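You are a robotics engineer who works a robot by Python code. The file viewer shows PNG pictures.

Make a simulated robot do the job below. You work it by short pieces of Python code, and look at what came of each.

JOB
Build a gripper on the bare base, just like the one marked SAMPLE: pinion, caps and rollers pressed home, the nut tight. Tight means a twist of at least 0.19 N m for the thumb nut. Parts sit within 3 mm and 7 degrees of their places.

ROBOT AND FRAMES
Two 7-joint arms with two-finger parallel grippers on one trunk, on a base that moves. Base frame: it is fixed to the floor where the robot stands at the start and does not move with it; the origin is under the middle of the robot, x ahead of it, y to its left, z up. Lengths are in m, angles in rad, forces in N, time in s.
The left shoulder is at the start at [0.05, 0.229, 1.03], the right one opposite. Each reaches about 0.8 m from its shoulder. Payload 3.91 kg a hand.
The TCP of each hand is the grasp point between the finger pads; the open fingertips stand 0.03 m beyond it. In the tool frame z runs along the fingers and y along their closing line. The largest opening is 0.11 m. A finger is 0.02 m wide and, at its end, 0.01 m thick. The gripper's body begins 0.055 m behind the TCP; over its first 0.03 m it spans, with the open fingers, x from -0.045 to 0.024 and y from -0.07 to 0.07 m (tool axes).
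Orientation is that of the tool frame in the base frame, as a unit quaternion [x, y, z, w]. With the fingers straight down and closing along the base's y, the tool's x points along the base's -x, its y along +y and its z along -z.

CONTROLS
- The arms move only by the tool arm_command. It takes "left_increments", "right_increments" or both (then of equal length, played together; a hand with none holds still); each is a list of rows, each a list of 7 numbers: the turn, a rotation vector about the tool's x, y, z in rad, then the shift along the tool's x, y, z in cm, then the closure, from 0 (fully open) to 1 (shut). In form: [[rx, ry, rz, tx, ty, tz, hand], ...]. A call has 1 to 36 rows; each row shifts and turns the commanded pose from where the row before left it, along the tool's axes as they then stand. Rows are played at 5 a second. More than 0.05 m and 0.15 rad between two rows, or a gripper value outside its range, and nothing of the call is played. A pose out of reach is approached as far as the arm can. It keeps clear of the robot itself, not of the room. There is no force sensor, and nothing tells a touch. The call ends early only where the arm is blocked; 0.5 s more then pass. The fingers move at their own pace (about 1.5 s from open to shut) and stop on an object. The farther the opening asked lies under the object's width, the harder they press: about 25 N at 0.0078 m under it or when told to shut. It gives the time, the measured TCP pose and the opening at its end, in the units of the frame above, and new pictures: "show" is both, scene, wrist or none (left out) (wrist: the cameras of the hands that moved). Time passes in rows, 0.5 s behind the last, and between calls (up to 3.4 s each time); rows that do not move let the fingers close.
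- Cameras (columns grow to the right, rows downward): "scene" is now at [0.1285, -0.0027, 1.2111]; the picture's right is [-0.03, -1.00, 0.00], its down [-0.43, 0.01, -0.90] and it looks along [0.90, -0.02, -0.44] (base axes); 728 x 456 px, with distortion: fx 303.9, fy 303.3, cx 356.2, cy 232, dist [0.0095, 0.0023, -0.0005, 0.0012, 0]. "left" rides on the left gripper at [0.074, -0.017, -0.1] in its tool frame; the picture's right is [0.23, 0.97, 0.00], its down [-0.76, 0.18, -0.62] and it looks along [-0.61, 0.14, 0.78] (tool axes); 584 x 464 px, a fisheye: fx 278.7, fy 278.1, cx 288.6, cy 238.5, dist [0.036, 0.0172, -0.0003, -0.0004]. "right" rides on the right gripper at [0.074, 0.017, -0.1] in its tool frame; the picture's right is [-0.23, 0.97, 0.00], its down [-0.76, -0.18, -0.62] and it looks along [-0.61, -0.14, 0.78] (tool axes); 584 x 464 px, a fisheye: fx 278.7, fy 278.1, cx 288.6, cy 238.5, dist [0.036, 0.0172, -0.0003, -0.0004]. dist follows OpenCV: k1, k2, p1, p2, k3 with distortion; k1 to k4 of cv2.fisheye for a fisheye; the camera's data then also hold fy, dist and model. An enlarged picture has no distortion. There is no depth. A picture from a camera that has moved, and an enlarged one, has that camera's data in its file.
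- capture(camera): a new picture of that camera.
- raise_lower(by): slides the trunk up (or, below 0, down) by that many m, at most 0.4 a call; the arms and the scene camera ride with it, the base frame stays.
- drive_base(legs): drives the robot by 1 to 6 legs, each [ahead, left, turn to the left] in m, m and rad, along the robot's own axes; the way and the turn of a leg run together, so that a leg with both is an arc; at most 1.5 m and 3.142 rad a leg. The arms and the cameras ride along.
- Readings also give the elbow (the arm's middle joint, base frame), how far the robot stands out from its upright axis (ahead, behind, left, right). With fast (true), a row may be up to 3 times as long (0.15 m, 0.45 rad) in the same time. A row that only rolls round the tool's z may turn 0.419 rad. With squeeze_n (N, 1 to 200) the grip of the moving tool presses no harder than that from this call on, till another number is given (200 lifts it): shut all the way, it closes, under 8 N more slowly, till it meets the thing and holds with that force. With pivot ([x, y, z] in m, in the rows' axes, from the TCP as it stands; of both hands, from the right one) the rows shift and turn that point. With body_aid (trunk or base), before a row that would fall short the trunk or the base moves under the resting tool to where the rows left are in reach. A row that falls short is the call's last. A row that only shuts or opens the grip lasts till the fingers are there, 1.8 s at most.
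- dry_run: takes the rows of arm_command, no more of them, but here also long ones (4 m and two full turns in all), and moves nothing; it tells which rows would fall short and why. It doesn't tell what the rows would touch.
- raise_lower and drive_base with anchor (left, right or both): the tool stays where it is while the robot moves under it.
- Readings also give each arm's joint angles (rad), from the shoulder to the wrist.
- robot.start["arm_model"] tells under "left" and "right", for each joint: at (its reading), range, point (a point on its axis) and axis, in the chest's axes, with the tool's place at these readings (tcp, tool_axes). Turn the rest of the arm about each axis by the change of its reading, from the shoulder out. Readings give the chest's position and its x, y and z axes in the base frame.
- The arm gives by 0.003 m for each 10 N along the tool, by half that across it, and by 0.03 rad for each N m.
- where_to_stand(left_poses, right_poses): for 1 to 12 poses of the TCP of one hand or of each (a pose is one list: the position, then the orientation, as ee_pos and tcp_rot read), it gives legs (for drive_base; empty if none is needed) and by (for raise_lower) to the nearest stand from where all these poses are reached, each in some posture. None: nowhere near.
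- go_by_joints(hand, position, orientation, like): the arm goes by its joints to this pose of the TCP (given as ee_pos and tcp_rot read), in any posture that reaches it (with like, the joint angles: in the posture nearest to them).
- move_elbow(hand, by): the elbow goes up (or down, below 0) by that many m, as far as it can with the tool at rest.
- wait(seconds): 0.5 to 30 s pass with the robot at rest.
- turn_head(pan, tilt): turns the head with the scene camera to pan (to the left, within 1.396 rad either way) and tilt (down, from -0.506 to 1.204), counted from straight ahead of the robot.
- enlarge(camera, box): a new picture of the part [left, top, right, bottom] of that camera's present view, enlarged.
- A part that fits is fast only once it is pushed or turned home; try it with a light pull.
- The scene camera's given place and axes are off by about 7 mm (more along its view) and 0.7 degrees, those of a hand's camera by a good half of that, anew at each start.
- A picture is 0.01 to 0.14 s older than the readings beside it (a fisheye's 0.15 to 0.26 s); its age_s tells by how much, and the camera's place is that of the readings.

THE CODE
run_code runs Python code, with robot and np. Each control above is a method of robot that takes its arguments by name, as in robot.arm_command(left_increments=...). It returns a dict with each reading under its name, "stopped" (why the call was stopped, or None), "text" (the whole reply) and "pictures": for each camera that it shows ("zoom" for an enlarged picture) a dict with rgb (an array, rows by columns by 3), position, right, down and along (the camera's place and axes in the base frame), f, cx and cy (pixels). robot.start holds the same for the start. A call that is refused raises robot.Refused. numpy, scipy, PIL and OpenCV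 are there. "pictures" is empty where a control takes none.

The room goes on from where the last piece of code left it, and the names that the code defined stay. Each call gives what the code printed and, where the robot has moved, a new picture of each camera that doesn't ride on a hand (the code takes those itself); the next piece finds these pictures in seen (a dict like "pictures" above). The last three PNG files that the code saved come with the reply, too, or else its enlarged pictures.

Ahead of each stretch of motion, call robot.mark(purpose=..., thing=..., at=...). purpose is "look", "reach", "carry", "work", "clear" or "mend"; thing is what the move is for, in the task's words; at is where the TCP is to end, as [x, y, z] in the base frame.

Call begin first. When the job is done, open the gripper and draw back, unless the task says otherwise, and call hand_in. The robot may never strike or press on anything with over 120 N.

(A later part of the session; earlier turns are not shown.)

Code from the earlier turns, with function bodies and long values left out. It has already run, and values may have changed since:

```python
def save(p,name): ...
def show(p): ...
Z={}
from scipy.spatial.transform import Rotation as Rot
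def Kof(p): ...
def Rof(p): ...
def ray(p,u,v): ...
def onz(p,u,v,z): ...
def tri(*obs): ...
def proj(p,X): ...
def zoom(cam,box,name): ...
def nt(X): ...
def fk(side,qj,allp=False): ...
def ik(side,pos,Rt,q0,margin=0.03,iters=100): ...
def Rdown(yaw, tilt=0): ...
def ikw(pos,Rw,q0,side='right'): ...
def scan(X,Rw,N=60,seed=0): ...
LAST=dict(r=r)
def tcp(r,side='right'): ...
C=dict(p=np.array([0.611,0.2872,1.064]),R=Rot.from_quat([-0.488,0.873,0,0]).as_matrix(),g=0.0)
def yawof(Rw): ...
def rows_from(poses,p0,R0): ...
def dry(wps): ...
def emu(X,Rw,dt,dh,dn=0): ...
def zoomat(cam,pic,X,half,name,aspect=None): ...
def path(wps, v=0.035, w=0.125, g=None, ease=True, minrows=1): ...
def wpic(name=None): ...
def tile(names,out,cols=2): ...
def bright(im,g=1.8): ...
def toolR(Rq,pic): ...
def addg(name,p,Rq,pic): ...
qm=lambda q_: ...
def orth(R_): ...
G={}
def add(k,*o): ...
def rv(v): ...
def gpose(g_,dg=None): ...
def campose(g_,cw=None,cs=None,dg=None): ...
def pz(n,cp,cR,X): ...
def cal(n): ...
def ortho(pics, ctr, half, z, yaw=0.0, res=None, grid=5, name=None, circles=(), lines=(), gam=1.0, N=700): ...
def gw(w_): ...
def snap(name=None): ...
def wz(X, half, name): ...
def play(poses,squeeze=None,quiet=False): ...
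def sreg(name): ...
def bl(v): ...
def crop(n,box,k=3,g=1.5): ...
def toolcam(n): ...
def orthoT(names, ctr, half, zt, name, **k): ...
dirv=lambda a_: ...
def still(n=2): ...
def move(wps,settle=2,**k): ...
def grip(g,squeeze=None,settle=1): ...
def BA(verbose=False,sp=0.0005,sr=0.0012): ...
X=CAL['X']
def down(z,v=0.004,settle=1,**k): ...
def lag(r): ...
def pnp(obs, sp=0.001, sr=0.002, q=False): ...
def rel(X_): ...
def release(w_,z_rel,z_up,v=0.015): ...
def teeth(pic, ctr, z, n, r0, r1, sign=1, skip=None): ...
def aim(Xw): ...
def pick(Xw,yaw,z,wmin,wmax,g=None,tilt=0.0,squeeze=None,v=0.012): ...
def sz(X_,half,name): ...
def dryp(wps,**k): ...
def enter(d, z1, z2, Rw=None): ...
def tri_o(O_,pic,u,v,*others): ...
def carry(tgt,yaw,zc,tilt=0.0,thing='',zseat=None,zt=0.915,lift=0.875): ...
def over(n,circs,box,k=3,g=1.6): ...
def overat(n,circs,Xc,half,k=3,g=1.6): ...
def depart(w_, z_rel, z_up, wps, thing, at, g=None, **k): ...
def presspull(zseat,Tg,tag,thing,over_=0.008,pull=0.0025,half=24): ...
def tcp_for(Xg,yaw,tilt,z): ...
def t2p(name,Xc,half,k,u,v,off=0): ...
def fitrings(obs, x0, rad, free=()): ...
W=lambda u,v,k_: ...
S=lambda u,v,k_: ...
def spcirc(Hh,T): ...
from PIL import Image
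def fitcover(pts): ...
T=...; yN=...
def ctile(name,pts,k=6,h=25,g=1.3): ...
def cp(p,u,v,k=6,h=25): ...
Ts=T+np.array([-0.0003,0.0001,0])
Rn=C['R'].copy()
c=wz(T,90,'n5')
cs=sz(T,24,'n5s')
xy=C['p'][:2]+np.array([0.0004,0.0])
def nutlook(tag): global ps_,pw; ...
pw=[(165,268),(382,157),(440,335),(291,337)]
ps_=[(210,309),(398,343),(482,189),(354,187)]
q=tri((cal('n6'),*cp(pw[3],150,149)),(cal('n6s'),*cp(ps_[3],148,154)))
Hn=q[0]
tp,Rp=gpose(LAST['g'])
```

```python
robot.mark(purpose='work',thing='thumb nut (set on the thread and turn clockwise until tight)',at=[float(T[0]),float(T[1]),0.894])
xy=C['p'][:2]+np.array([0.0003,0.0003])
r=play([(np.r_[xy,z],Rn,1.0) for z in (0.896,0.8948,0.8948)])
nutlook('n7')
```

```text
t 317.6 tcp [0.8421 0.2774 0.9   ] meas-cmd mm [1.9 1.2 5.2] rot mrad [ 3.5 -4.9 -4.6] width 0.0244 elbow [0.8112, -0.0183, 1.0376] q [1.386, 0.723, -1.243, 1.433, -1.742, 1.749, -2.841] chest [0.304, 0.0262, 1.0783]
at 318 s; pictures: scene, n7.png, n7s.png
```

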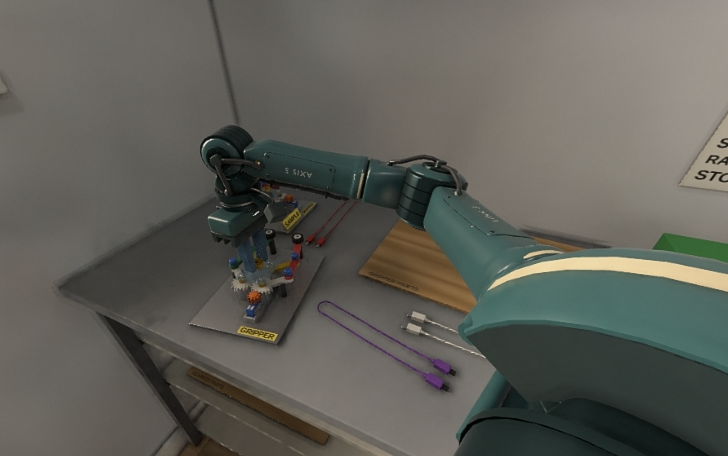

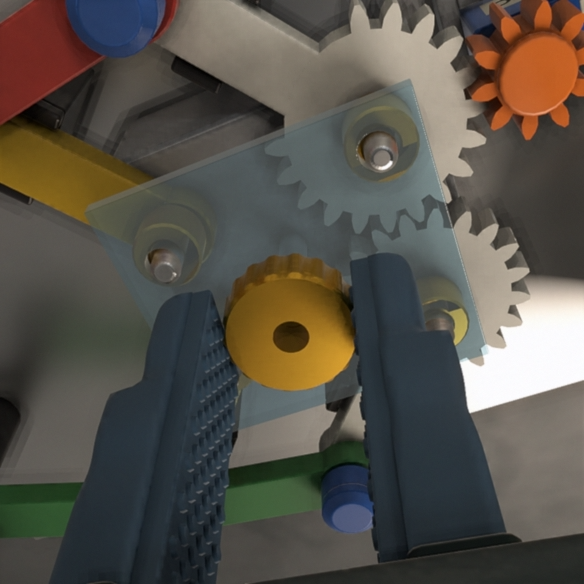

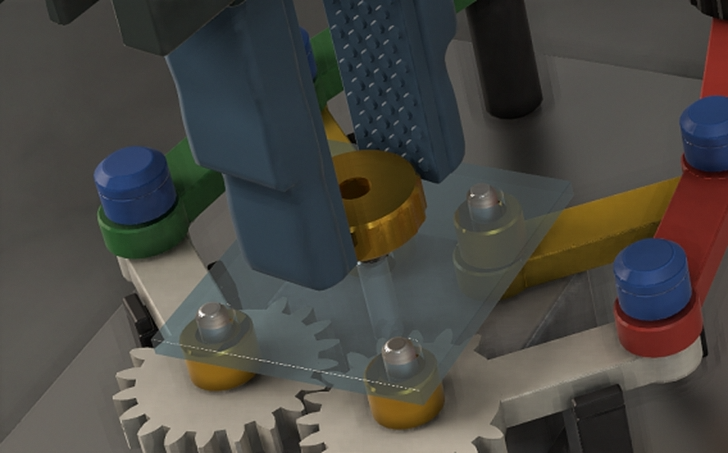

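```python
PSI=[yN]
def roll(dths,dz0=0.0,g=1.0,settle=0):
    rows=[]
    if dz0: rows.append([0,0,0,0,0,-dz0*100,g])
    rows+=[[0,0,float(t),0,0,0,g] for t in dths]+[[0,0,0,0,0,0,g]]*settle
    r=robot.arm_command(right_increments=rows)
    PSI[0]-=sum(dths); C['R']=Rdown(PSI[0],0); C['p']=C['p']+np.array([0,0,dz0]); C['g']=g
    Rm=Rot.from_quat(r['right_tcp_rot']).as_matrix()
    print(r['stopped'],'psi',round(PSI[0],3),'tcp',r['right_ee_pos'],'meas-cmd',np.round((np.array(r['right_ee_pos'])-C['p'])*1000,1),'rot',np.round(Rot.from_matrix(C['R'].T@Rm).as_rotvec()*1000,1),'w',r['right_gripper_width'],[k for k in r if 'joint' in k and 'right' in k and print(r[k])])
    return r
print(np.allclose(C['R'],Rdown(yN,0),atol=1e-6))
r=roll([0.15,0.25]+[0.3]*8,dz0=0.0012,settle=1)
nutlook('n8')
```

```text
True
[1.3, 0.693, -1.105, 1.429, -1.826, 1.82, -0.063]
[3.142, -2.967]
None psi -1.55 tcp [0.8421, 0.2776, 0.8995] meas-cmd [1.9 1.4 3.5] rot [-4.3  1.4 -1.8] w 0.0244 []
at 320 s; pictures: scene, n8.png, n8s.png
```

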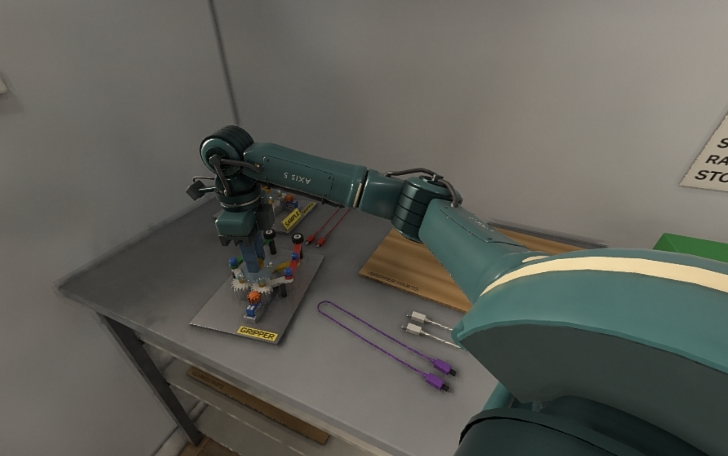

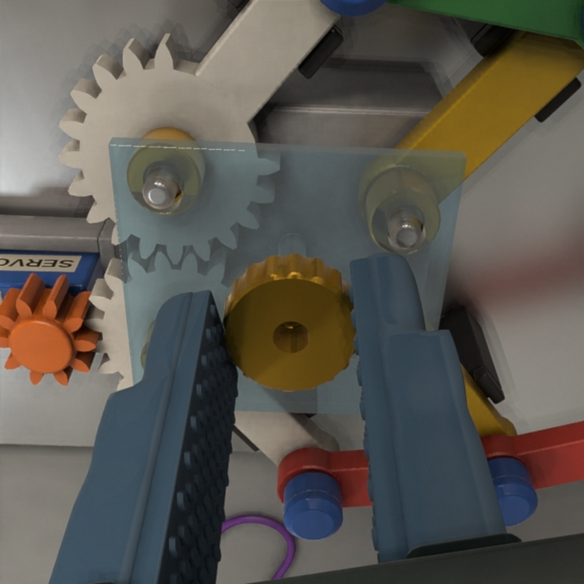

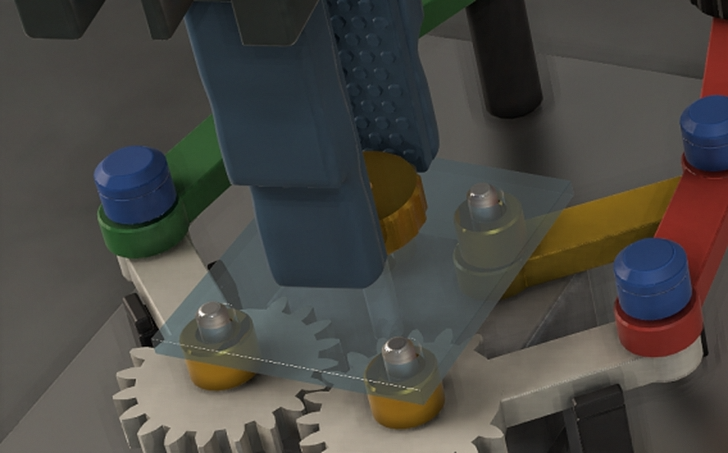

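```python
print([ (k,r[k]) for k in r if 'joint' in k and 'right' in k]); print(r['text'][:1500])
print(robot.start['arm_model']['right'].keys() if isinstance(robot.start['arm_model']['right'],dict) else '')
am=robot.start['arm_model']['right']; 
try: print([j['range'] for j in am['joints']])
except Exception as e: print(am)
```

```text
[('right_joint angles', [1.3, 0.693, -1.105, 1.429, -1.826, 1.82, -0.063]), ("right joints allow a turn about the tool's z of", [3.142, -2.967])]
clock: 320.2
left_ee_pos: [0.5124, 0.454, 1.1786]
left_tcp_rot: [-0.423, 0.906, 0.0, -0.001]
left_gripper_width: 0.1098
left_joint angles: [2.122, 0.394, -1.464, 1.267, -1.145, 2.007, -2.147]
left_elbow: [0.2456, 0.4674, 1.2372]
right_ee_pos: [0.8421, 0.2776, 0.8995]
right_tcp_rot: [0.699, 0.715, 0.002, 0.001]
right_gripper_width: 0.0244
right_joint angles: [1.3, 0.693, -1.105, 1.429, -1.826, 1.82, -0.063]
right_elbow: [0.809, -0.0137, 1.0234]
right joints allow a turn about the tool's z of: [3.142, -2.967]
trunk travel left (down, up): [-0.3, 0.203]
robot x, y, heading: [0.3059, 0.0263, 0.879]
stands out: [0.628, 0.295, 0.396, 0.486]
chest position: [0.3042, 0.0264, 1.0782]
chest axes: [[0.6429, 0.766, 0.0005], [-0.766, 0.6429, -0.0002], [-0.0004, -0.0002, 1.0]]
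head pan, tilt: [-0.798, 0.6]
dict_keys(['at', 'range', 'point', 'axis', 'slides', 'tcp', 'tool_axes'])
{'at': [1.88705, 0.65363, -1.13254, 1.98723, -1.03934, 2.00992, -1.62822], 'range': [[-1.15192, 2.96706], [-0.40143, 2.56563], [-2.56563, 2.56563], [0.03491, 2.51327], [-2.86234, 2.86234], [-2.00713, 2.00713], [-3.00197, 3.00197]], 'point': [[0.05, -0.1646, 0.0], [0.05, -0.229, 0.0], [0.1202, -0.2856, 0.023], [0.2917, -0.4031, 0.088], [0.3137, -0.3217, 0.1381], [0.3245, -0.1374, 0.2249], [0.3244, -0.1374, 0.1699]], 'axis': [[0.0, -1.0, 0.0], [0.3111, 0.0, -0.9504], [0.7545, -0.6081, 0.247], [-0.5269, -0.3369, 0.7803], [0.0526, 0.9034, 0.4256], [-0.9983, 0.058, 0.0004], [-0.0003, 0.0004, -1.0]], 'slides': [False, False, False, False, False, False, False], 'tcp': [0.3244, -0.1373, 0.0349], 'tool_axes': [[-1.0, 0.0005, 0.0003], [0.0005, 1.0, 0.0004], [-0.0003, 0.0004, -1.0]]}
at 320 s; pictures: none, as the robot has not moved
```

View /tmp/t2.png

```text
The path /tmp/t2.png does not exist. Please provide a valid path.
```

```python
rr=robot.enlarge(camera='scene',box=[205,160,325,240]); pz=rr['pictures']['zoom']
def ray(p,u,v):
    d_=np.array(p['along'])+np.array(p['right'])*(u-p['cx'])/p['f']+np.array(p['down'])*(v-p['cy'])/p['f']; return np.array(p['position']),d_
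def oz(p,u,v,z):
    o,d_=ray(p,u,v); return o+d_*(z-o[2])/d_[2]
im=Image.open('t2.png'); im.crop((290,130,470,260)).resize((1080,780),Image.BICUBIC).point(lambda x:int(255*(x/255)**0.65)).save('t1.png')
```

```text
at 320 s; pictures: t1.png
```

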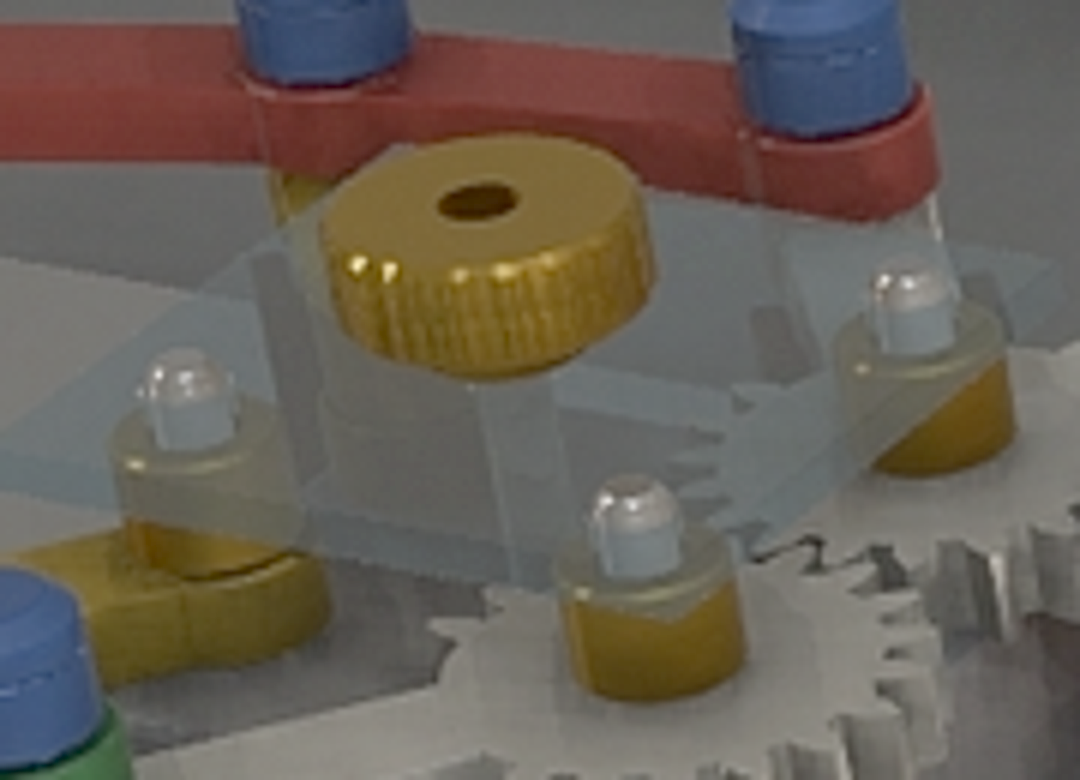

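```python
f_=lambda u,v:(290+(u+0.5)/6-0.5,130+(v+0.5)/6-0.5)
for zt in [0.861,0.865]:
    sRL=oz(pz,*f_(632,489),zt); sRR=oz(pz,*f_(908,269),zt); sFL=oz(pz,*f_(184,361),zt)
    print(np.linalg.norm(sRL-sRR),np.linalg.norm(sRL-sFL))
    # stud as affine combination: fwd 25.4, left -0.1 ; RL(0,20.3) RR(0,-20.3) FL(46.3,14)
    w=np.linalg.solve(np.array([[0,0,46.3],[20.3,-20.3,14],[1,1,1]]),[25.3,0,1]); sST=w[0]*sRL+w[1]*sRR+w[2]*sFL
    for z in [0.010,0.011,0.012,0.013,0.014]: print(z,np.round((oz(pz,*f_(477,201),zt+z)-sST)*1000,1))
```

```text
0.04094096285633946 0.0469797768384835
0.01 [ 2.7  1.4 10. ]
0.011 [ 0.7  0.6 11. ]
0.012 [-1.3 -0.2 12. ]
0.013 [-3.3 -1.  13. ]
0.014 [-5.2 -1.8 14. ]
0.040514716496564844 0.04649065891200257
0.01 [ 2.4  1.3 10. ]
0.011 [ 0.4  0.5 11. ]
0.012 [-1.5 -0.3 12. ]
0.013 [-3.5 -1.1 13. ]
0.014 [-5.5 -1.9 14. ]
at 320 s; pictures: none, as the robot has not moved
```

```python
r=roll([0.2]+[0.35]*7+[0.2],dz0=0.001)
gO=gw(0.034)
def windback(dz=0.0):
    tot=PSI[0]-1.25; n=int(np.ceil(abs(tot)/0.41))
    rows=[[0,0,0,0,0,0,gO]]+[[0,0,tot/n,0,0,0,gO]]*n+[[0,0,0,0,0,-dz*100,gO]]
    r=robot.arm_command(right_increments=rows); PSI[0]=1.25; C['R']=Rdown(1.25,0); C['g']=gO; C['p']=C['p']+np.array([0,0,dz])
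    Rm=Rot.from_quat(r['right_tcp_rot']).as_matrix()
    print(r['stopped'],'tcp',r['right_ee_pos'],'meas-cmd',np.round((np.array(r['right_ee_pos'])-C['p'])*1000,1),'rot',np.round(Rot.from_matrix(C['R'].T@Rm).as_rotvec()*1000,1),'w',r['right_gripper_width'],r['right_joint angles']); return r
nutlook('n9')
if r['stopped'] is None:
    r=windback(); nutlook('n10')
```

```text
[1.314, 0.696, -1.126, 1.428, -1.812, 1.815, 2.798]
[0.175, -5.76]
None psi -4.4 tcp [0.842, 0.2783, 0.9009] meas-cmd [1.8 2.1 3.9] rot [-0.4  2.8 10.2] w 0.0244 []
None tcp [0.8424, 0.2758, 0.8987] meas-cmd [ 2.2 -0.4  1.7] rot [ 1.2 -1.6  3. ] w 0.0335 [1.45, 0.737, -1.346, 1.435, -1.681, 1.7, -2.834]
at 326 s; pictures: scene, n9s.png, n10.png, n10s.png
```

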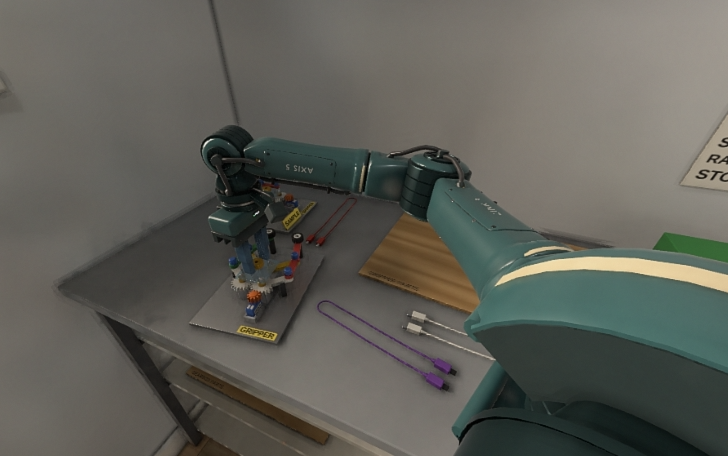

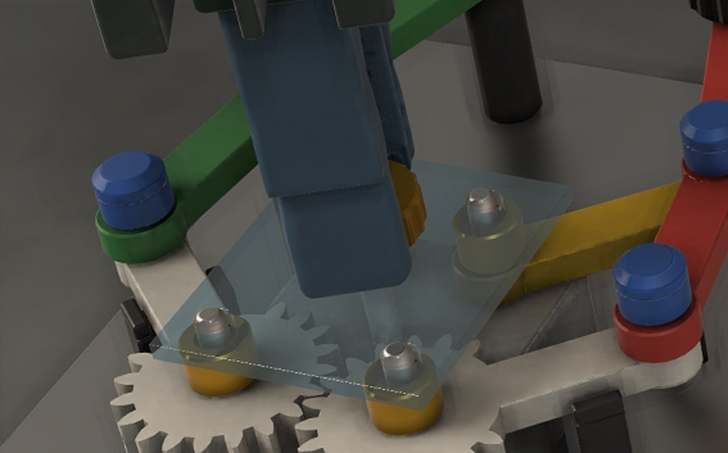

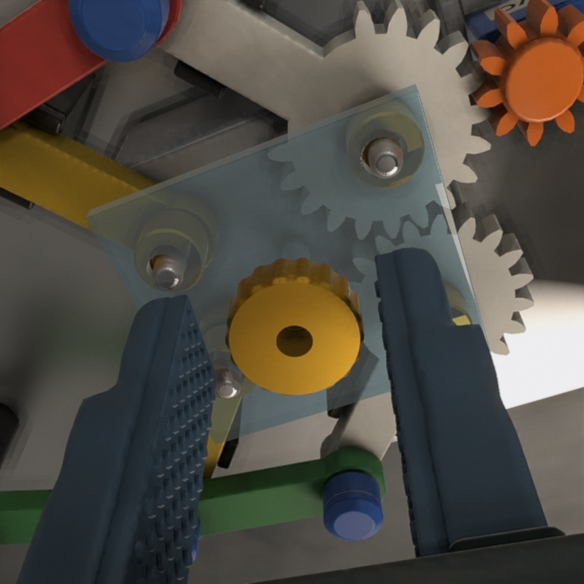

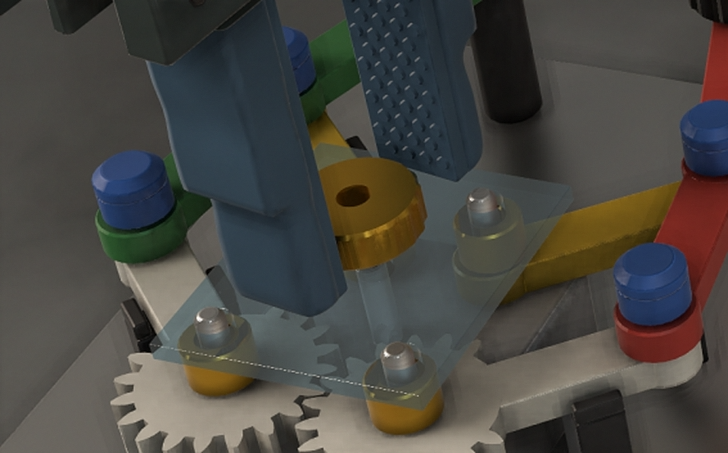

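```python
import cv2
def tm(ref,cur,p,h=16,s=14):
    A=cal(ref)['rgb'].astype(np.float32); B=cal(cur)['rgb'].astype(np.float32); u,v=int(p[0]),int(p[1])
    t=cv2.resize(A[v-h:v+h,u-h:u+h],None,fx=4,fy=4,interpolation=cv2.INTER_CUBIC); w=cv2.resize(B[v-h-s:v+h+s,u-h-s:u+h+s],None,fx=4,fy=4,interpolation=cv2.INTER_CUBIC)
    m=cv2.matchTemplate(w,t,cv2.TM_CCOEFF_NORMED); _,mx,_,l=cv2.minMaxLoc(m); return np.array([l[0]/4-s,l[1]/4-s]),round(mx,2)
def nutdrop(cur,ref='n6s'):
    sh=[tm(ref,cur,p) for p in [(210,312),(398,346),(482,193),(134,175),(653,268)]]; print([(s_[0].tolist(),s_[1]) for s_ in sh])
    m=np.mean([s_[0] for s_ in sh[:3]],0); hn=tm(ref,cur,(359,187),h=13,s=26); print('hole',hn,'drop mm',(hn[0]-m)[1]/4.1)
nutdrop('n10s')
def stroke(rows=None,dz=-0.0005):
    tot=5.65; rows=rows or [0.2]+[0.404]*13+[0.198]
    r=robot.arm_command(right_increments=[[0,0,0,0,0,0,1.0],[0,0,0,0,0,-dz*100,1.0]]+[[0,0,t,0,0,0,1.0] for t in rows]+[[0,0,0,0,0,0,1.0]])
    PSI[0]-=sum(rows); C['R']=Rdown(PSI[0],0); C['p']=C['p']+np.array([0,0,dz]); C['g']=1.0
    Rm=Rot.from_quat(r['right_tcp_rot']).as_matrix()
    print(r['stopped'],'psi',round(PSI[0],3),'tcp',r['right_ee_pos'],'meas-cmd',np.round((np.array(r['right_ee_pos'])-C['p'])*1000,1),'rot',np.round(Rot.from_matrix(C['R'].T@Rm).as_rotvec()*1000,1),'w',r['right_gripper_width'],r['right_joint angles']); return r
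r=stroke(); nutlook('n11')
if r['stopped'] is None:
    r=windback(); nutlook('n12'); nutdrop('n12s')
```

```text
[([-1.5, 5.25], 0.97), ([-0.75, 5.25], 0.98), ([-0.5, 4.75], 0.95), ([-1.5, 5.0], 0.99), ([0.25, 5.0], 0.98)]
hole (array([0.25, 8.  ]), 0.99) drop mm 0.7113821138211384
None psi -4.4 tcp [0.8411, 0.276, 0.8983] meas-cmd [ 0.9 -0.2  1.8] rot [2.8 0.4 3. ] w 0.0244 [1.293, 0.696, -1.103, 1.435, -1.829, 1.817, 2.791]
None tcp [0.8415, 0.276, 0.8979] meas-cmd [ 1.3 -0.2  1.4] rot [ 1.2 -1.6  3. ] w 0.0347 [1.442, 0.737, -1.342, 1.435, -1.688, 1.696, -2.836]
[([1.0, 1.0], 0.97), ([1.0, 1.25], 0.97), ([0.75, 1.0], 0.9), ([1.0, 1.25], 0.99), ([1.0, 1.25], 0.98)]
hole (array([3., 8.]), 0.99) drop mm 1.6869918699186994
at 334 s; pictures: scene, n11s.png, n12.png, n12s.png
```

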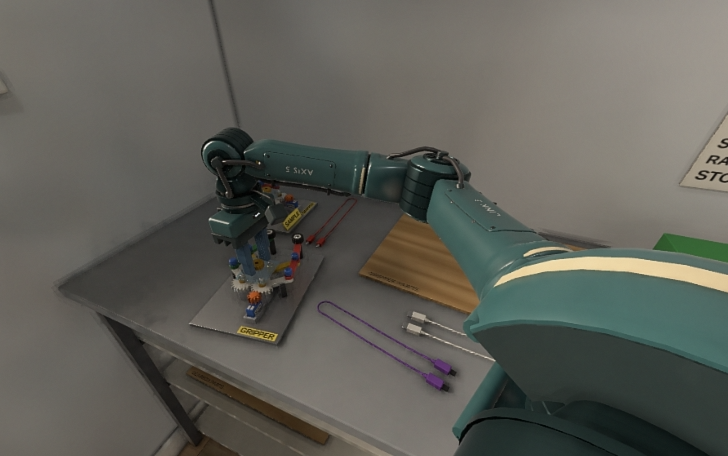

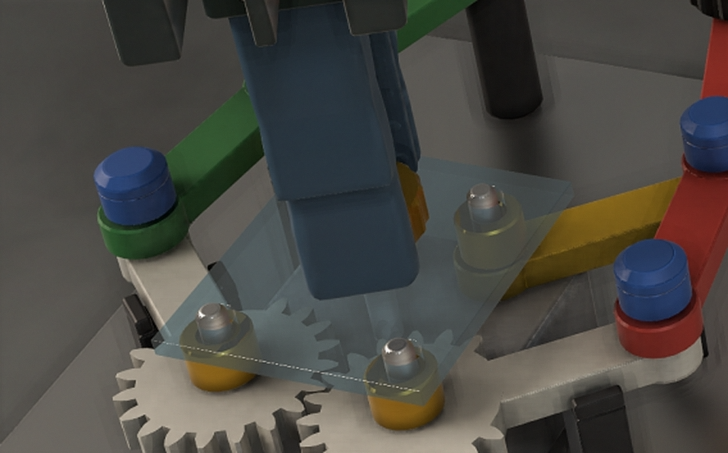

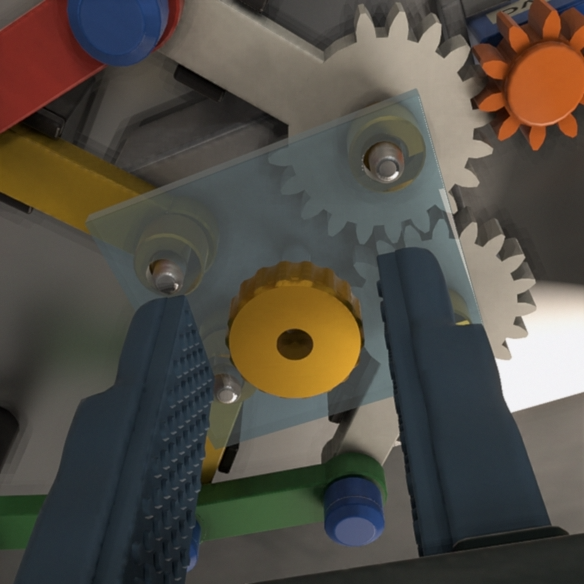

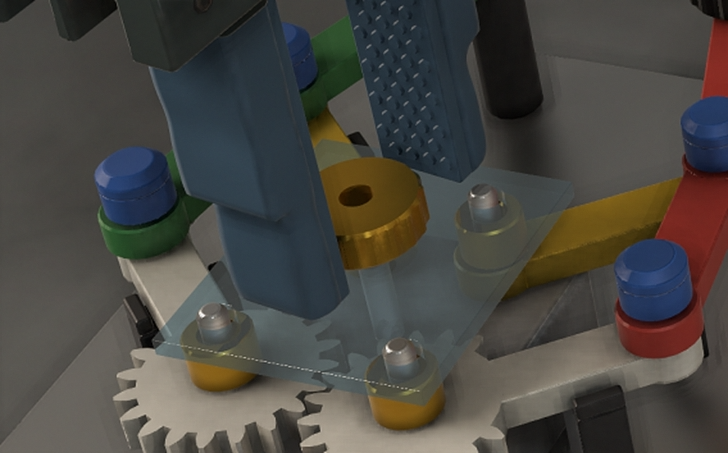

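```python
r=stroke(dz=-0.0007); nutlook('n13')
if r['stopped'] is None:
    r=windback(); nutlook('n14'); nutdrop('n14s')
```

```text
None psi -4.4 tcp [0.8418, 0.2759, 0.8968] meas-cmd [ 1.6 -0.3  1. ] rot [-0.4  2.8 11.4] w 0.0239 [1.293, 0.7, -1.121, 1.435, -1.826, 1.801, 2.798]
None tcp [0.8413, 0.2773, 0.8967] meas-cmd [1.1 1.1 0.9] rot [-4.4 -0.7  7.4] w 0.0339 [1.438, 0.735, -1.347, 1.428, -1.684, 1.688, -2.836]
[([0.0, 6.25], 0.98), ([-0.75, 6.25], 0.98), ([-1.5, 5.75], 0.93), ([0.25, 6.0], 0.99), ([-1.75, 6.25], 0.98)]
hole (array([ 2.  , 16.75]), 0.99) drop mm 2.601626016260163
at 342 s; pictures: scene, n13s.png, n14.png, n14s.png
```

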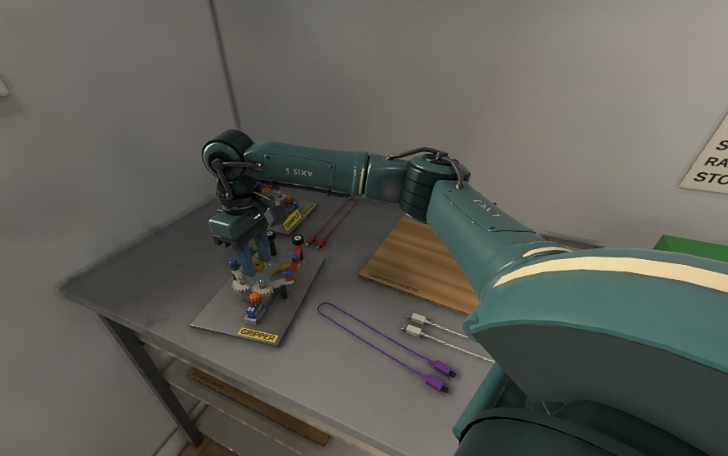

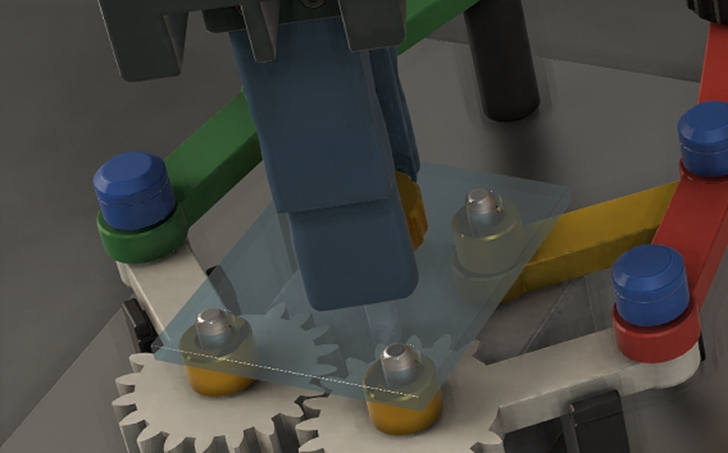

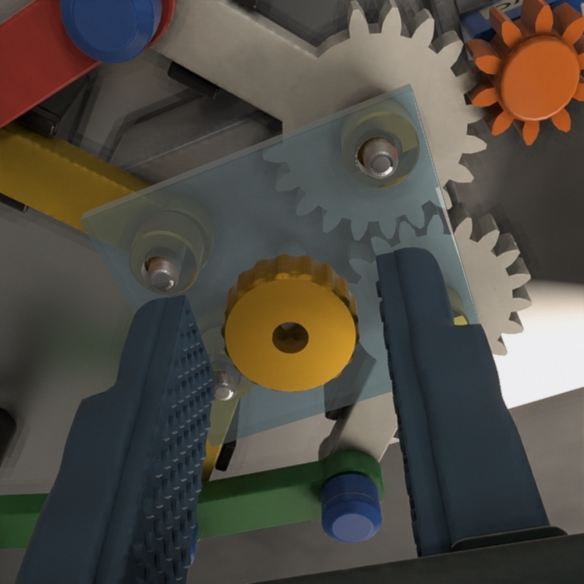

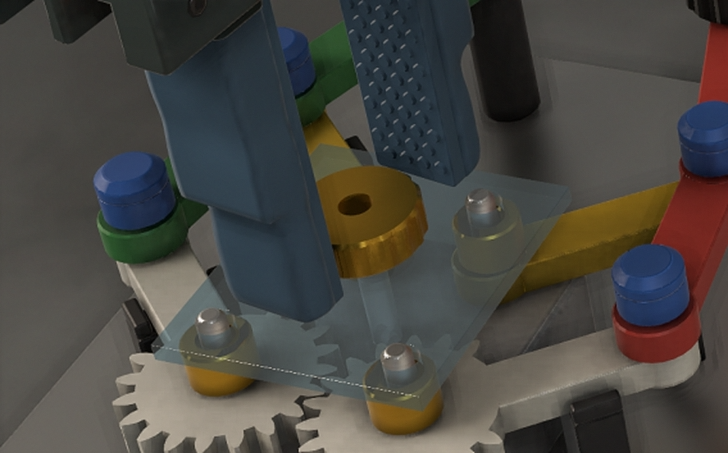

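```python
pw=[(160,277),(380,162),(224,389),(290,338),(82,214),(411,85)]; ps_=[(210,315),(397,350),(480,195),(355,204),(571,187),(431,398)]
tile(ctile('n14',pw,5,22)+ctile('n14s',ps_,5,22),'t1.png',6)
```

```text
at 342 s; pictures: t1.png
```

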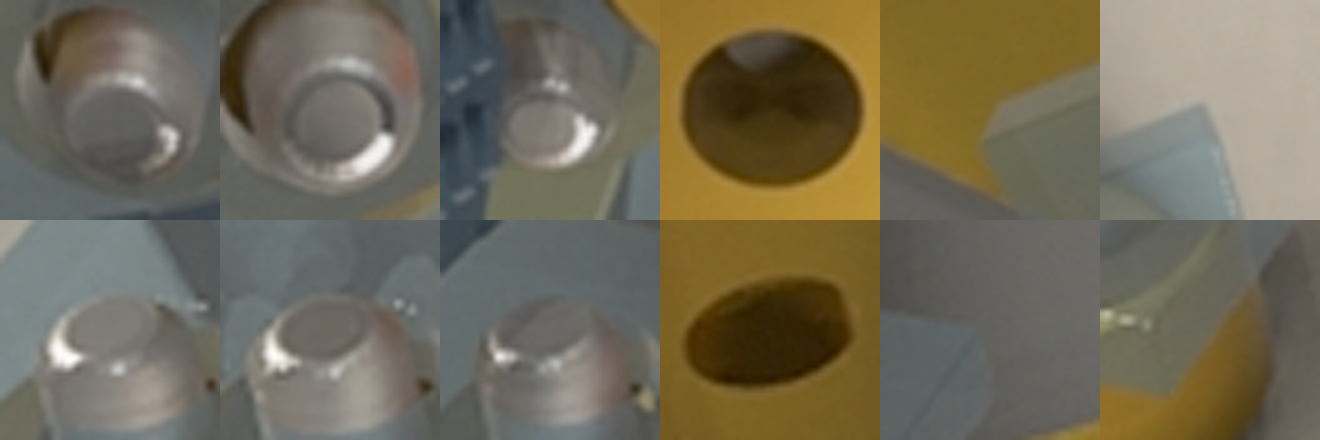

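```python
cq=lambda p,u,v:cp(p,u,v,5,22)
pnp([('n14','FRt',*cq(pw[0],111,127)),('n14','RRt',*cq(pw[1],117,122)),('n14','FLt',*cq(pw[2],102,127))],0.0015)
pnp([('n14s','RLt',*cq(ps_[0],110,106)),('n14s','RRt',*cq(ps_[1],104,106)),('n14s','FRt',*cq(ps_[2],107,108))],0.001)
c=cal('n14'); cs=cal('n14s')
print('nut',tri((c,*cq(pw[3],113,108)),(cs,*cq(ps_[3],108,111))))
print('FR top',tri((c,*cq(pw[4],100,141)),(cs,*cq(ps_[4],98,106))))
print('FR bot',tri((c,*cq(pw[4],115,103)),(cs,*cq(ps_[4],115,165))))
print('RR top',tri((c,*cq(pw[5],112,132)),(cs,*cq(ps_[5],58,112))))
print('RR bot',tri((c,*cq(pw[5],105,100)),(cs,*cq(ps_[5],72,176))))
print('FRpost',tri((c,*cq(pw[0],111,127)),(cs,*cq(ps_[2],107,108))))
```

```text
Traceback (most recent call last):
  File "code185", line 2, in <module>
    pnp([('n14','FRt',*cq(pw[0],111,127)),('n14','RRt',*cq(pw[1],117,122)),('n14','FLt',*cq(pw[2],102,127))],0.0015)
    ~~~^^^^^^^^^^^^^^^^^^^^^^^^^^^^^^^^^^^^^^^^^^^^^^^^^^^^^^^^^^^^^^^^^^^^^^^^^^^^^^^^^^^^^^^^^^^^^^^^^^^^^^^^^^^^^
  File "code54", line 8, in pnp
    s_=least_squares(res,d0,x_scale=1e-3); CAL['g'][g_]=s_.x
  File "code54", line 7, in res
    cam=campose(g_,dg=d); return np.r_[np.concatenate([(pz(n,*cam,X_)-[u,v])/1.2 for (n,k,u,v),X_ in zip(obs,Xs)]),(d-d0)[:3]/sp,(d-d0)[3:]/sr]
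                                                        ~~^^^^^^^^^^^
TypeError: 'dict' object is not callable
at 342 s; pictures: none, as the robot has not moved
```

```python
import dis,gc,types
print([f for f in gc.get_objects() if isinstance(f,types.FunctionType) and f.__name__=='pz'])
dis.dis(cal); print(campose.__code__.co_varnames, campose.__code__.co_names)
g0=G['n14']; print(type(g0), {k:(getattr(v,'shape',v)) for k,v in g0.items()} if isinstance(g0,dict) else g0)
```

```text
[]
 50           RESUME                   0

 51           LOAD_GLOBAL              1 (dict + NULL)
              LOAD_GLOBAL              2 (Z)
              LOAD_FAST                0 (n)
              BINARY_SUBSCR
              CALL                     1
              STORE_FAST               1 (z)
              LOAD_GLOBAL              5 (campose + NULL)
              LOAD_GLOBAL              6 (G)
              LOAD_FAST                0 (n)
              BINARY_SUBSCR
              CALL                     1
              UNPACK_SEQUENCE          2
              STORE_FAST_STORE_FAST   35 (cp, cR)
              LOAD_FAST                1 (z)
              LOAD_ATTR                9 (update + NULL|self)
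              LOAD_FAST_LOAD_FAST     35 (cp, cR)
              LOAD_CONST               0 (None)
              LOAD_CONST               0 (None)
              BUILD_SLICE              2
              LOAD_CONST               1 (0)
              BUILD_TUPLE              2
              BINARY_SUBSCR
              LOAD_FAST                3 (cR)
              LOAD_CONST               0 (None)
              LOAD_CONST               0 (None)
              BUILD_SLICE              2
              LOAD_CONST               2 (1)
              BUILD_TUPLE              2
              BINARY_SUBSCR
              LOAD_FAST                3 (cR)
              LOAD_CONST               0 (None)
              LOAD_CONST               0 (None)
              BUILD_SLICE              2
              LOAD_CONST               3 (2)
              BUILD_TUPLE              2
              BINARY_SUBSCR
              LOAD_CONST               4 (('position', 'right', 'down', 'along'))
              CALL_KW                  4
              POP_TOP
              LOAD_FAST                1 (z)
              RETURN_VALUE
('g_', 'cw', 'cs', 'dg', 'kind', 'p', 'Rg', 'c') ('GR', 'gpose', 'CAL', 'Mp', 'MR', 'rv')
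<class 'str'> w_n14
at 342 s; pictures: none, as the robot has not moved
```

```python
def pz(n,cp_,cR,X_):
    z=Z[n]; q=cR.T@(np.asarray(X_)-cp_); return np.array([z['cx']+z['f']*q[0]/q[2], z['cy']+z['f']*q[1]/q[2]])
print(pz('n14',*campose(G['n14']),X['FRt']),proj(cal('n14'),X['FRt']))
pnp([('n14','FRt',*cq(pw[0],111,127)),('n14','RRt',*cq(pw[1],117,122)),('n14','FLt',*cq(pw[2],102,127))],0.0015)
pnp([('n14s','RLt',*cq(ps_[0],110,106)),('n14s','RRt',*cq(ps_[1],104,106)),('n14s','FRt',*cq(ps_[2],107,108))],0.001)
c=cal('n14'); cs=cal('n14s')
print('nut',tri((c,*cq(pw[3],113,108)),(cs,*cq(ps_[3],108,111))))
print('FR top',tri((c,*cq(pw[4],100,141)),(cs,*cq(ps_[4],98,106))))
print('FR bot',tri((c,*cq(pw[4],115,103)),(cs,*cq(ps_[4],115,165))))
print('RR top',tri((c,*cq(pw[5],112,132)),(cs,*cq(ps_[5],58,112))))
print('RR bot',tri((c,*cq(pw[5],105,100)),(cs,*cq(ps_[5],72,176))))
print('FRpost',tri((c,*cq(pw[0],111,127)),(cs,*cq(ps_[2],107,108))))
```

```text
[167.0488 271.05  ] [[167.0488 271.05  ]]
pnp w_n14 [-1.1  0.1 -2.6 -0.2  0.5 -1. ] res [ 0.5 -0.1  0.5  0.9 -1.  -1.3]
pnp S_w_n14 [-0.1 -0.1 -0.2 -0.6  0.4  0.7] res [-0.4  0.2  0.2  0.2  0.1 -0.3]
nut (array([-2.0098, -1.9925,  5.018 ]), [1382.63, 1325.75])
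FR top (array([0.5634, 0.1111, 1.2689]), [106.3, 115.45])
FR bot (array([0.5632, 0.1112, 1.2717]), [108.67, 118.04])
RR top (array([ 0.1672, -0.344 ,  2.4291]), [639.26, 687.29])
RR bot (array([ 0.237 , -0.2768,  2.2727]), [573.13, 619.66])
FRpost (array([ 0.3222, -0.0495,  1.5986]), [199.67, 206.82])
at 342 s; pictures: none, as the robot has not moved
```

```python
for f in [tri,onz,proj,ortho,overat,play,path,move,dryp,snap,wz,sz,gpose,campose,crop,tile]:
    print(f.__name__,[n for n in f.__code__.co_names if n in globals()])
def ray(p,u,v):
    d_=np.array(p['along'])+np.array(p['right'])*(u-p['cx'])/p['f']+np.array(p['down'])*(v-p['cy'])/p['f']; return np.array(p['position']),d_/np.linalg.norm(d_)
print(tri((cal('s3c'),*proj(cal('s3c'),X['FRt']).ravel()),(cal('s3cs'),*proj(cal('s3cs'),X['FRt']).ravel())),X['FRt'])
print('nut',tri((c,*cq(pw[3],113,108)),(cs,*cq(ps_[3],108,111))))
print('FR top',tri((c,*cq(pw[4],100,141)),(cs,*cq(ps_[4],98,106))))
print('FR bot',tri((c,*cq(pw[4],115,103)),(cs,*cq(ps_[4],115,165))))
print('RR top',tri((c,*cq(pw[5],112,132)),(cs,*cq(ps_[5],58,112))))
print('RR bot',tri((c,*cq(pw[5],105,100)),(cs,*cq(ps_[5],72,176))))
print('FRpost',tri((c,*cq(pw[0],111,127)),(cs,*cq(ps_[2],107,108))))
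```

```text
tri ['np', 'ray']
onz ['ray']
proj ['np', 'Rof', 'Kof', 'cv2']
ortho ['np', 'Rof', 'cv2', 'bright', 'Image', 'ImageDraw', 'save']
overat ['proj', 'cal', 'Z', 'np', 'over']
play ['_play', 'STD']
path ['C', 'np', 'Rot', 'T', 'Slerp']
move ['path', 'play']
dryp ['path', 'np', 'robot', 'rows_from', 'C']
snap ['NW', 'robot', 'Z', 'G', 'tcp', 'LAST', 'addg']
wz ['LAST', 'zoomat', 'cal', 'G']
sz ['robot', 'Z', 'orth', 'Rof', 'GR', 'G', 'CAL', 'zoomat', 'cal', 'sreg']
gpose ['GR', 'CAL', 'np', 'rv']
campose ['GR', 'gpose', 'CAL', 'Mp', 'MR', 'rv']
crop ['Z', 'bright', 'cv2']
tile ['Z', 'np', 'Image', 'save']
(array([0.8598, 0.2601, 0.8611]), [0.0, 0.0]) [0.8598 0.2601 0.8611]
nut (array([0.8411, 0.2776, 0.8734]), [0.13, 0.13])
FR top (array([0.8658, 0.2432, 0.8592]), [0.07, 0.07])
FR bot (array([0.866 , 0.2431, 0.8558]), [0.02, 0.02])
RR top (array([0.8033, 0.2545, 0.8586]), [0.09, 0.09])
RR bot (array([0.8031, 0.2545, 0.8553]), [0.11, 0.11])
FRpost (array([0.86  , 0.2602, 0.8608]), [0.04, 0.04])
at 342 s; pictures: none, as the robot has not moved
```

```python
r=robot.arm_command(right_increments=[[0,0,0,0,0,0,1.0],[0,0,0,0,0,0.06,1.0]],squeeze_n=10); C['g']=1.0; C['p']=C['p']-[0,0,0.0006]; print(r['right_gripper_width'])
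def nutzoom(tag):
    rr=robot.enlarge(camera='right',box=NBOX); im=Image.fromarray(rr['pictures']['zoom']['rgb']); im.save(tag+'.png'); return im
snap('w_n15'); w0=Z['w_n15']; tp,Rp=gpose(LAST['g']); uv=proj(cal('w_n15'),tp+Rp@np.array([0,0,0.026])).ravel(); NBOX=[int(uv[0])-48,int(uv[1])-48,int(uv[0])+48,int(uv[1])+48]; print(NBOX)
i0=nutzoom('k0')
r=roll([0.2]+[0.404]*13+[0.198],settle=1)
i1=nutzoom('k1'); nutlook('n16')
tile([np.array(i0),np.array(i1)],'t1.png')
```

```text
0.0245
[238, 154, 334, 250]
[1.309, 0.7, -1.131, 1.433, -1.815, 1.803, 2.801]
[0.175, -5.76]
None psi -4.4 tcp [0.841, 0.2771, 0.8975] meas-cmd [0.8 0.9 2.3] rot [ 2.8  0.4 10.2] w 0.0244 []
at 347 s; pictures: scene, n16.png, n16s.png, t1.png
```

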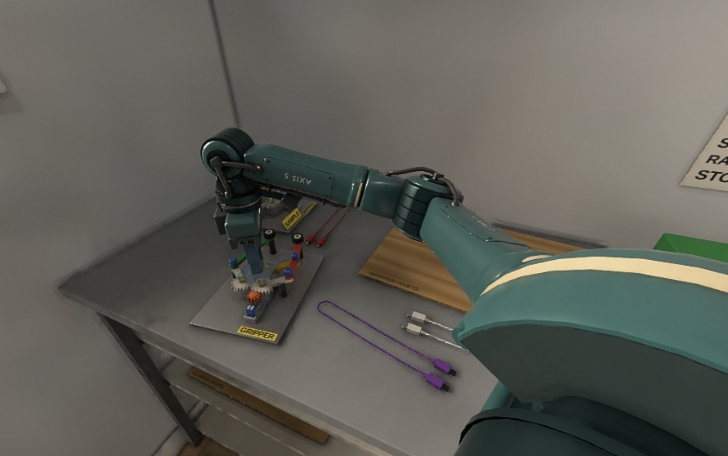

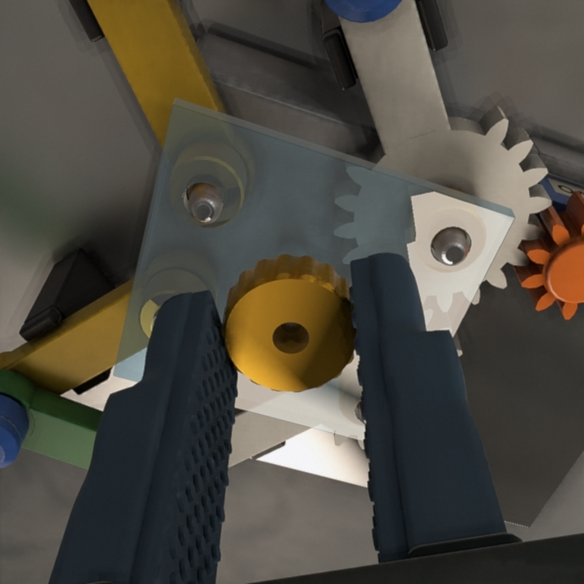

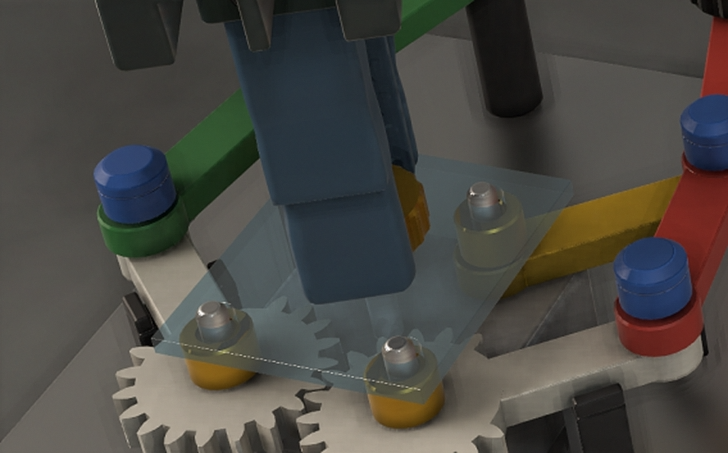

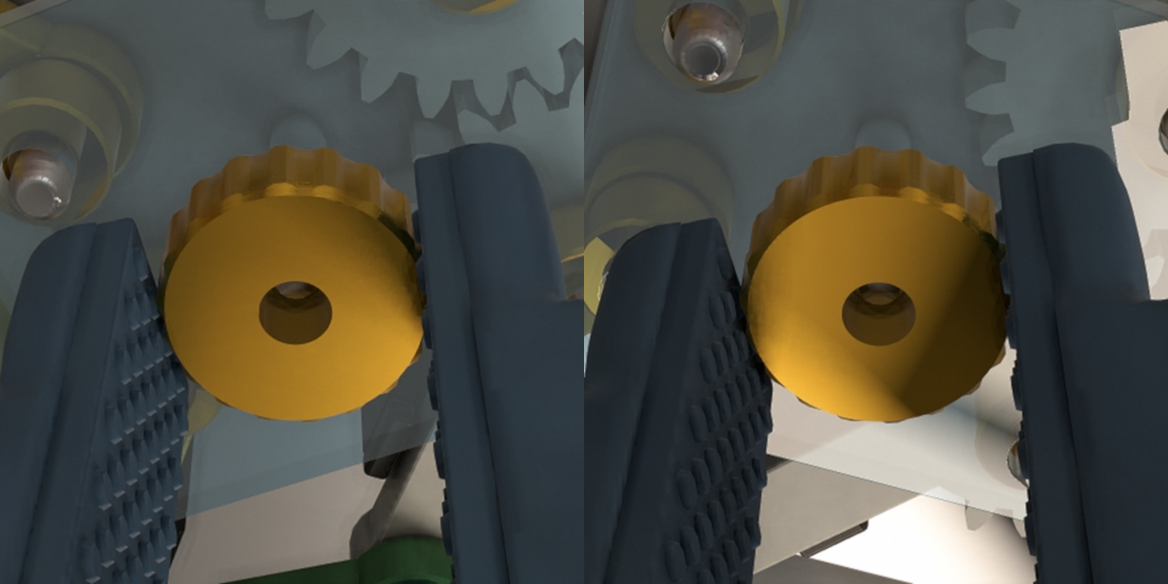

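```python
r=windback(); nutlook('n17'); nutdrop('n17s')
r=robot.arm_command(right_increments=[[0,0,0,0,0,0,1.0],[0,0,0,0,0,0.05,1.0]],squeeze_n=10); C['g']=1.0; C['p']=C['p']-[0,0,0.0005]; print(r['right_gripper_width'])
i0=nutzoom('k0')
r=roll([0.2,0.35,0.35,0.35,0.35,0.2],settle=1)
i1=nutzoom('k1'); nutlook('n18')
tile([np.array(i0),np.array(i1)],'t1.png')
```

```text
None tcp [0.8423, 0.277, 0.8971] meas-cmd [2.1 0.8 1.9] rot [ 1.2 -1.6  5.8] w 0.0336 [1.447, 0.74, -1.351, 1.436, -1.681, 1.691, -2.833]
[([0.25, -0.75], 0.98), ([0.25, -0.75], 0.98), ([0.25, -1.0], 0.9), ([0.75, -0.75], 0.99), ([0.75, -0.75], 0.98)]
hole (array([ 4., 13.]), 0.99) drop mm 3.373983739837399
0.025
[1.417, 0.731, -1.311, 1.431, -1.702, 1.707, -1.035]
[4.014, -1.92]
None psi -0.55 tcp [0.8411, 0.2784, 0.897] meas-cmd [0.9 2.2 2.3] rot [-0.8  4.4  7.4] w 0.025 []
at 353 s; pictures: scene, n18.png, n18s.png, t1.png
```

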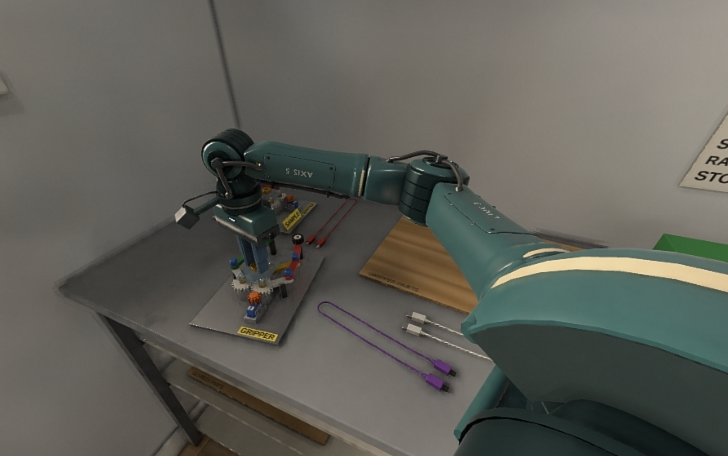

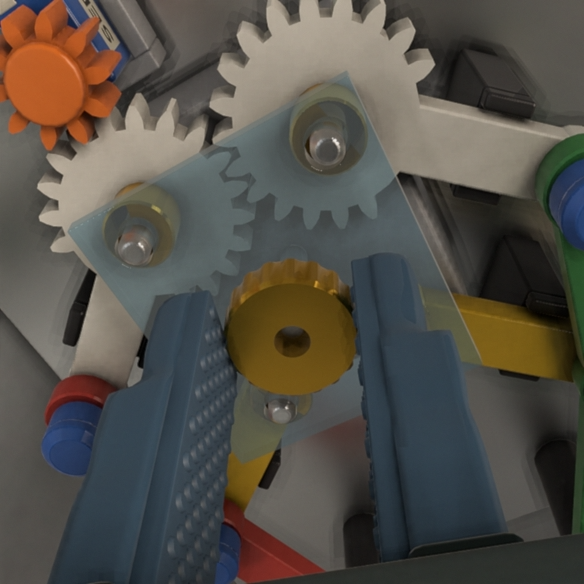

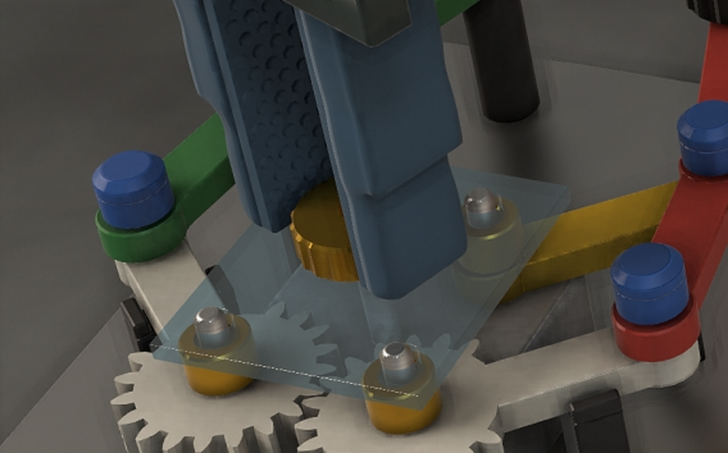

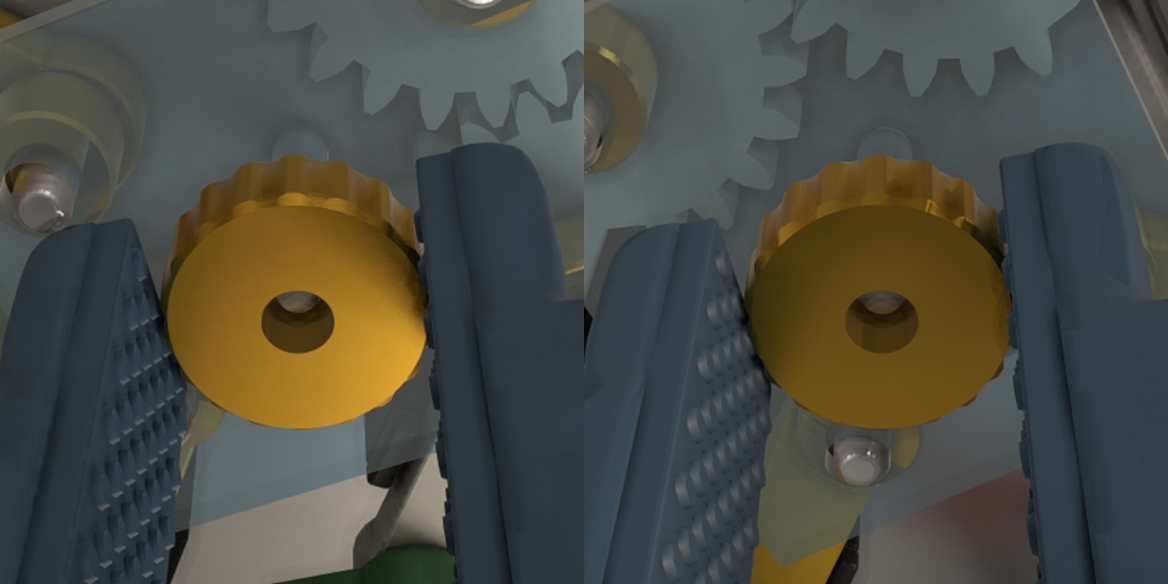

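```python
r=roll([0.2,0.375,0.375,0.375,0.375,0.2],settle=1)
i1=nutzoom('k1'); nutlook('n19')
tile([np.array(i0),np.array(i1)],'t1.png')
```

```text
[1.365, 0.721, -1.227, 1.431, -1.752, 1.749, 0.857]
[2.094, -3.84]
None psi -2.45 tcp [0.8417, 0.2765, 0.8966] meas-cmd [1.5 0.3 1.9] rot [ 2.6 -1.2  8.2] w 0.0256 []
at 355 s; pictures: scene, n19.png, n19s.png, t1.png
```

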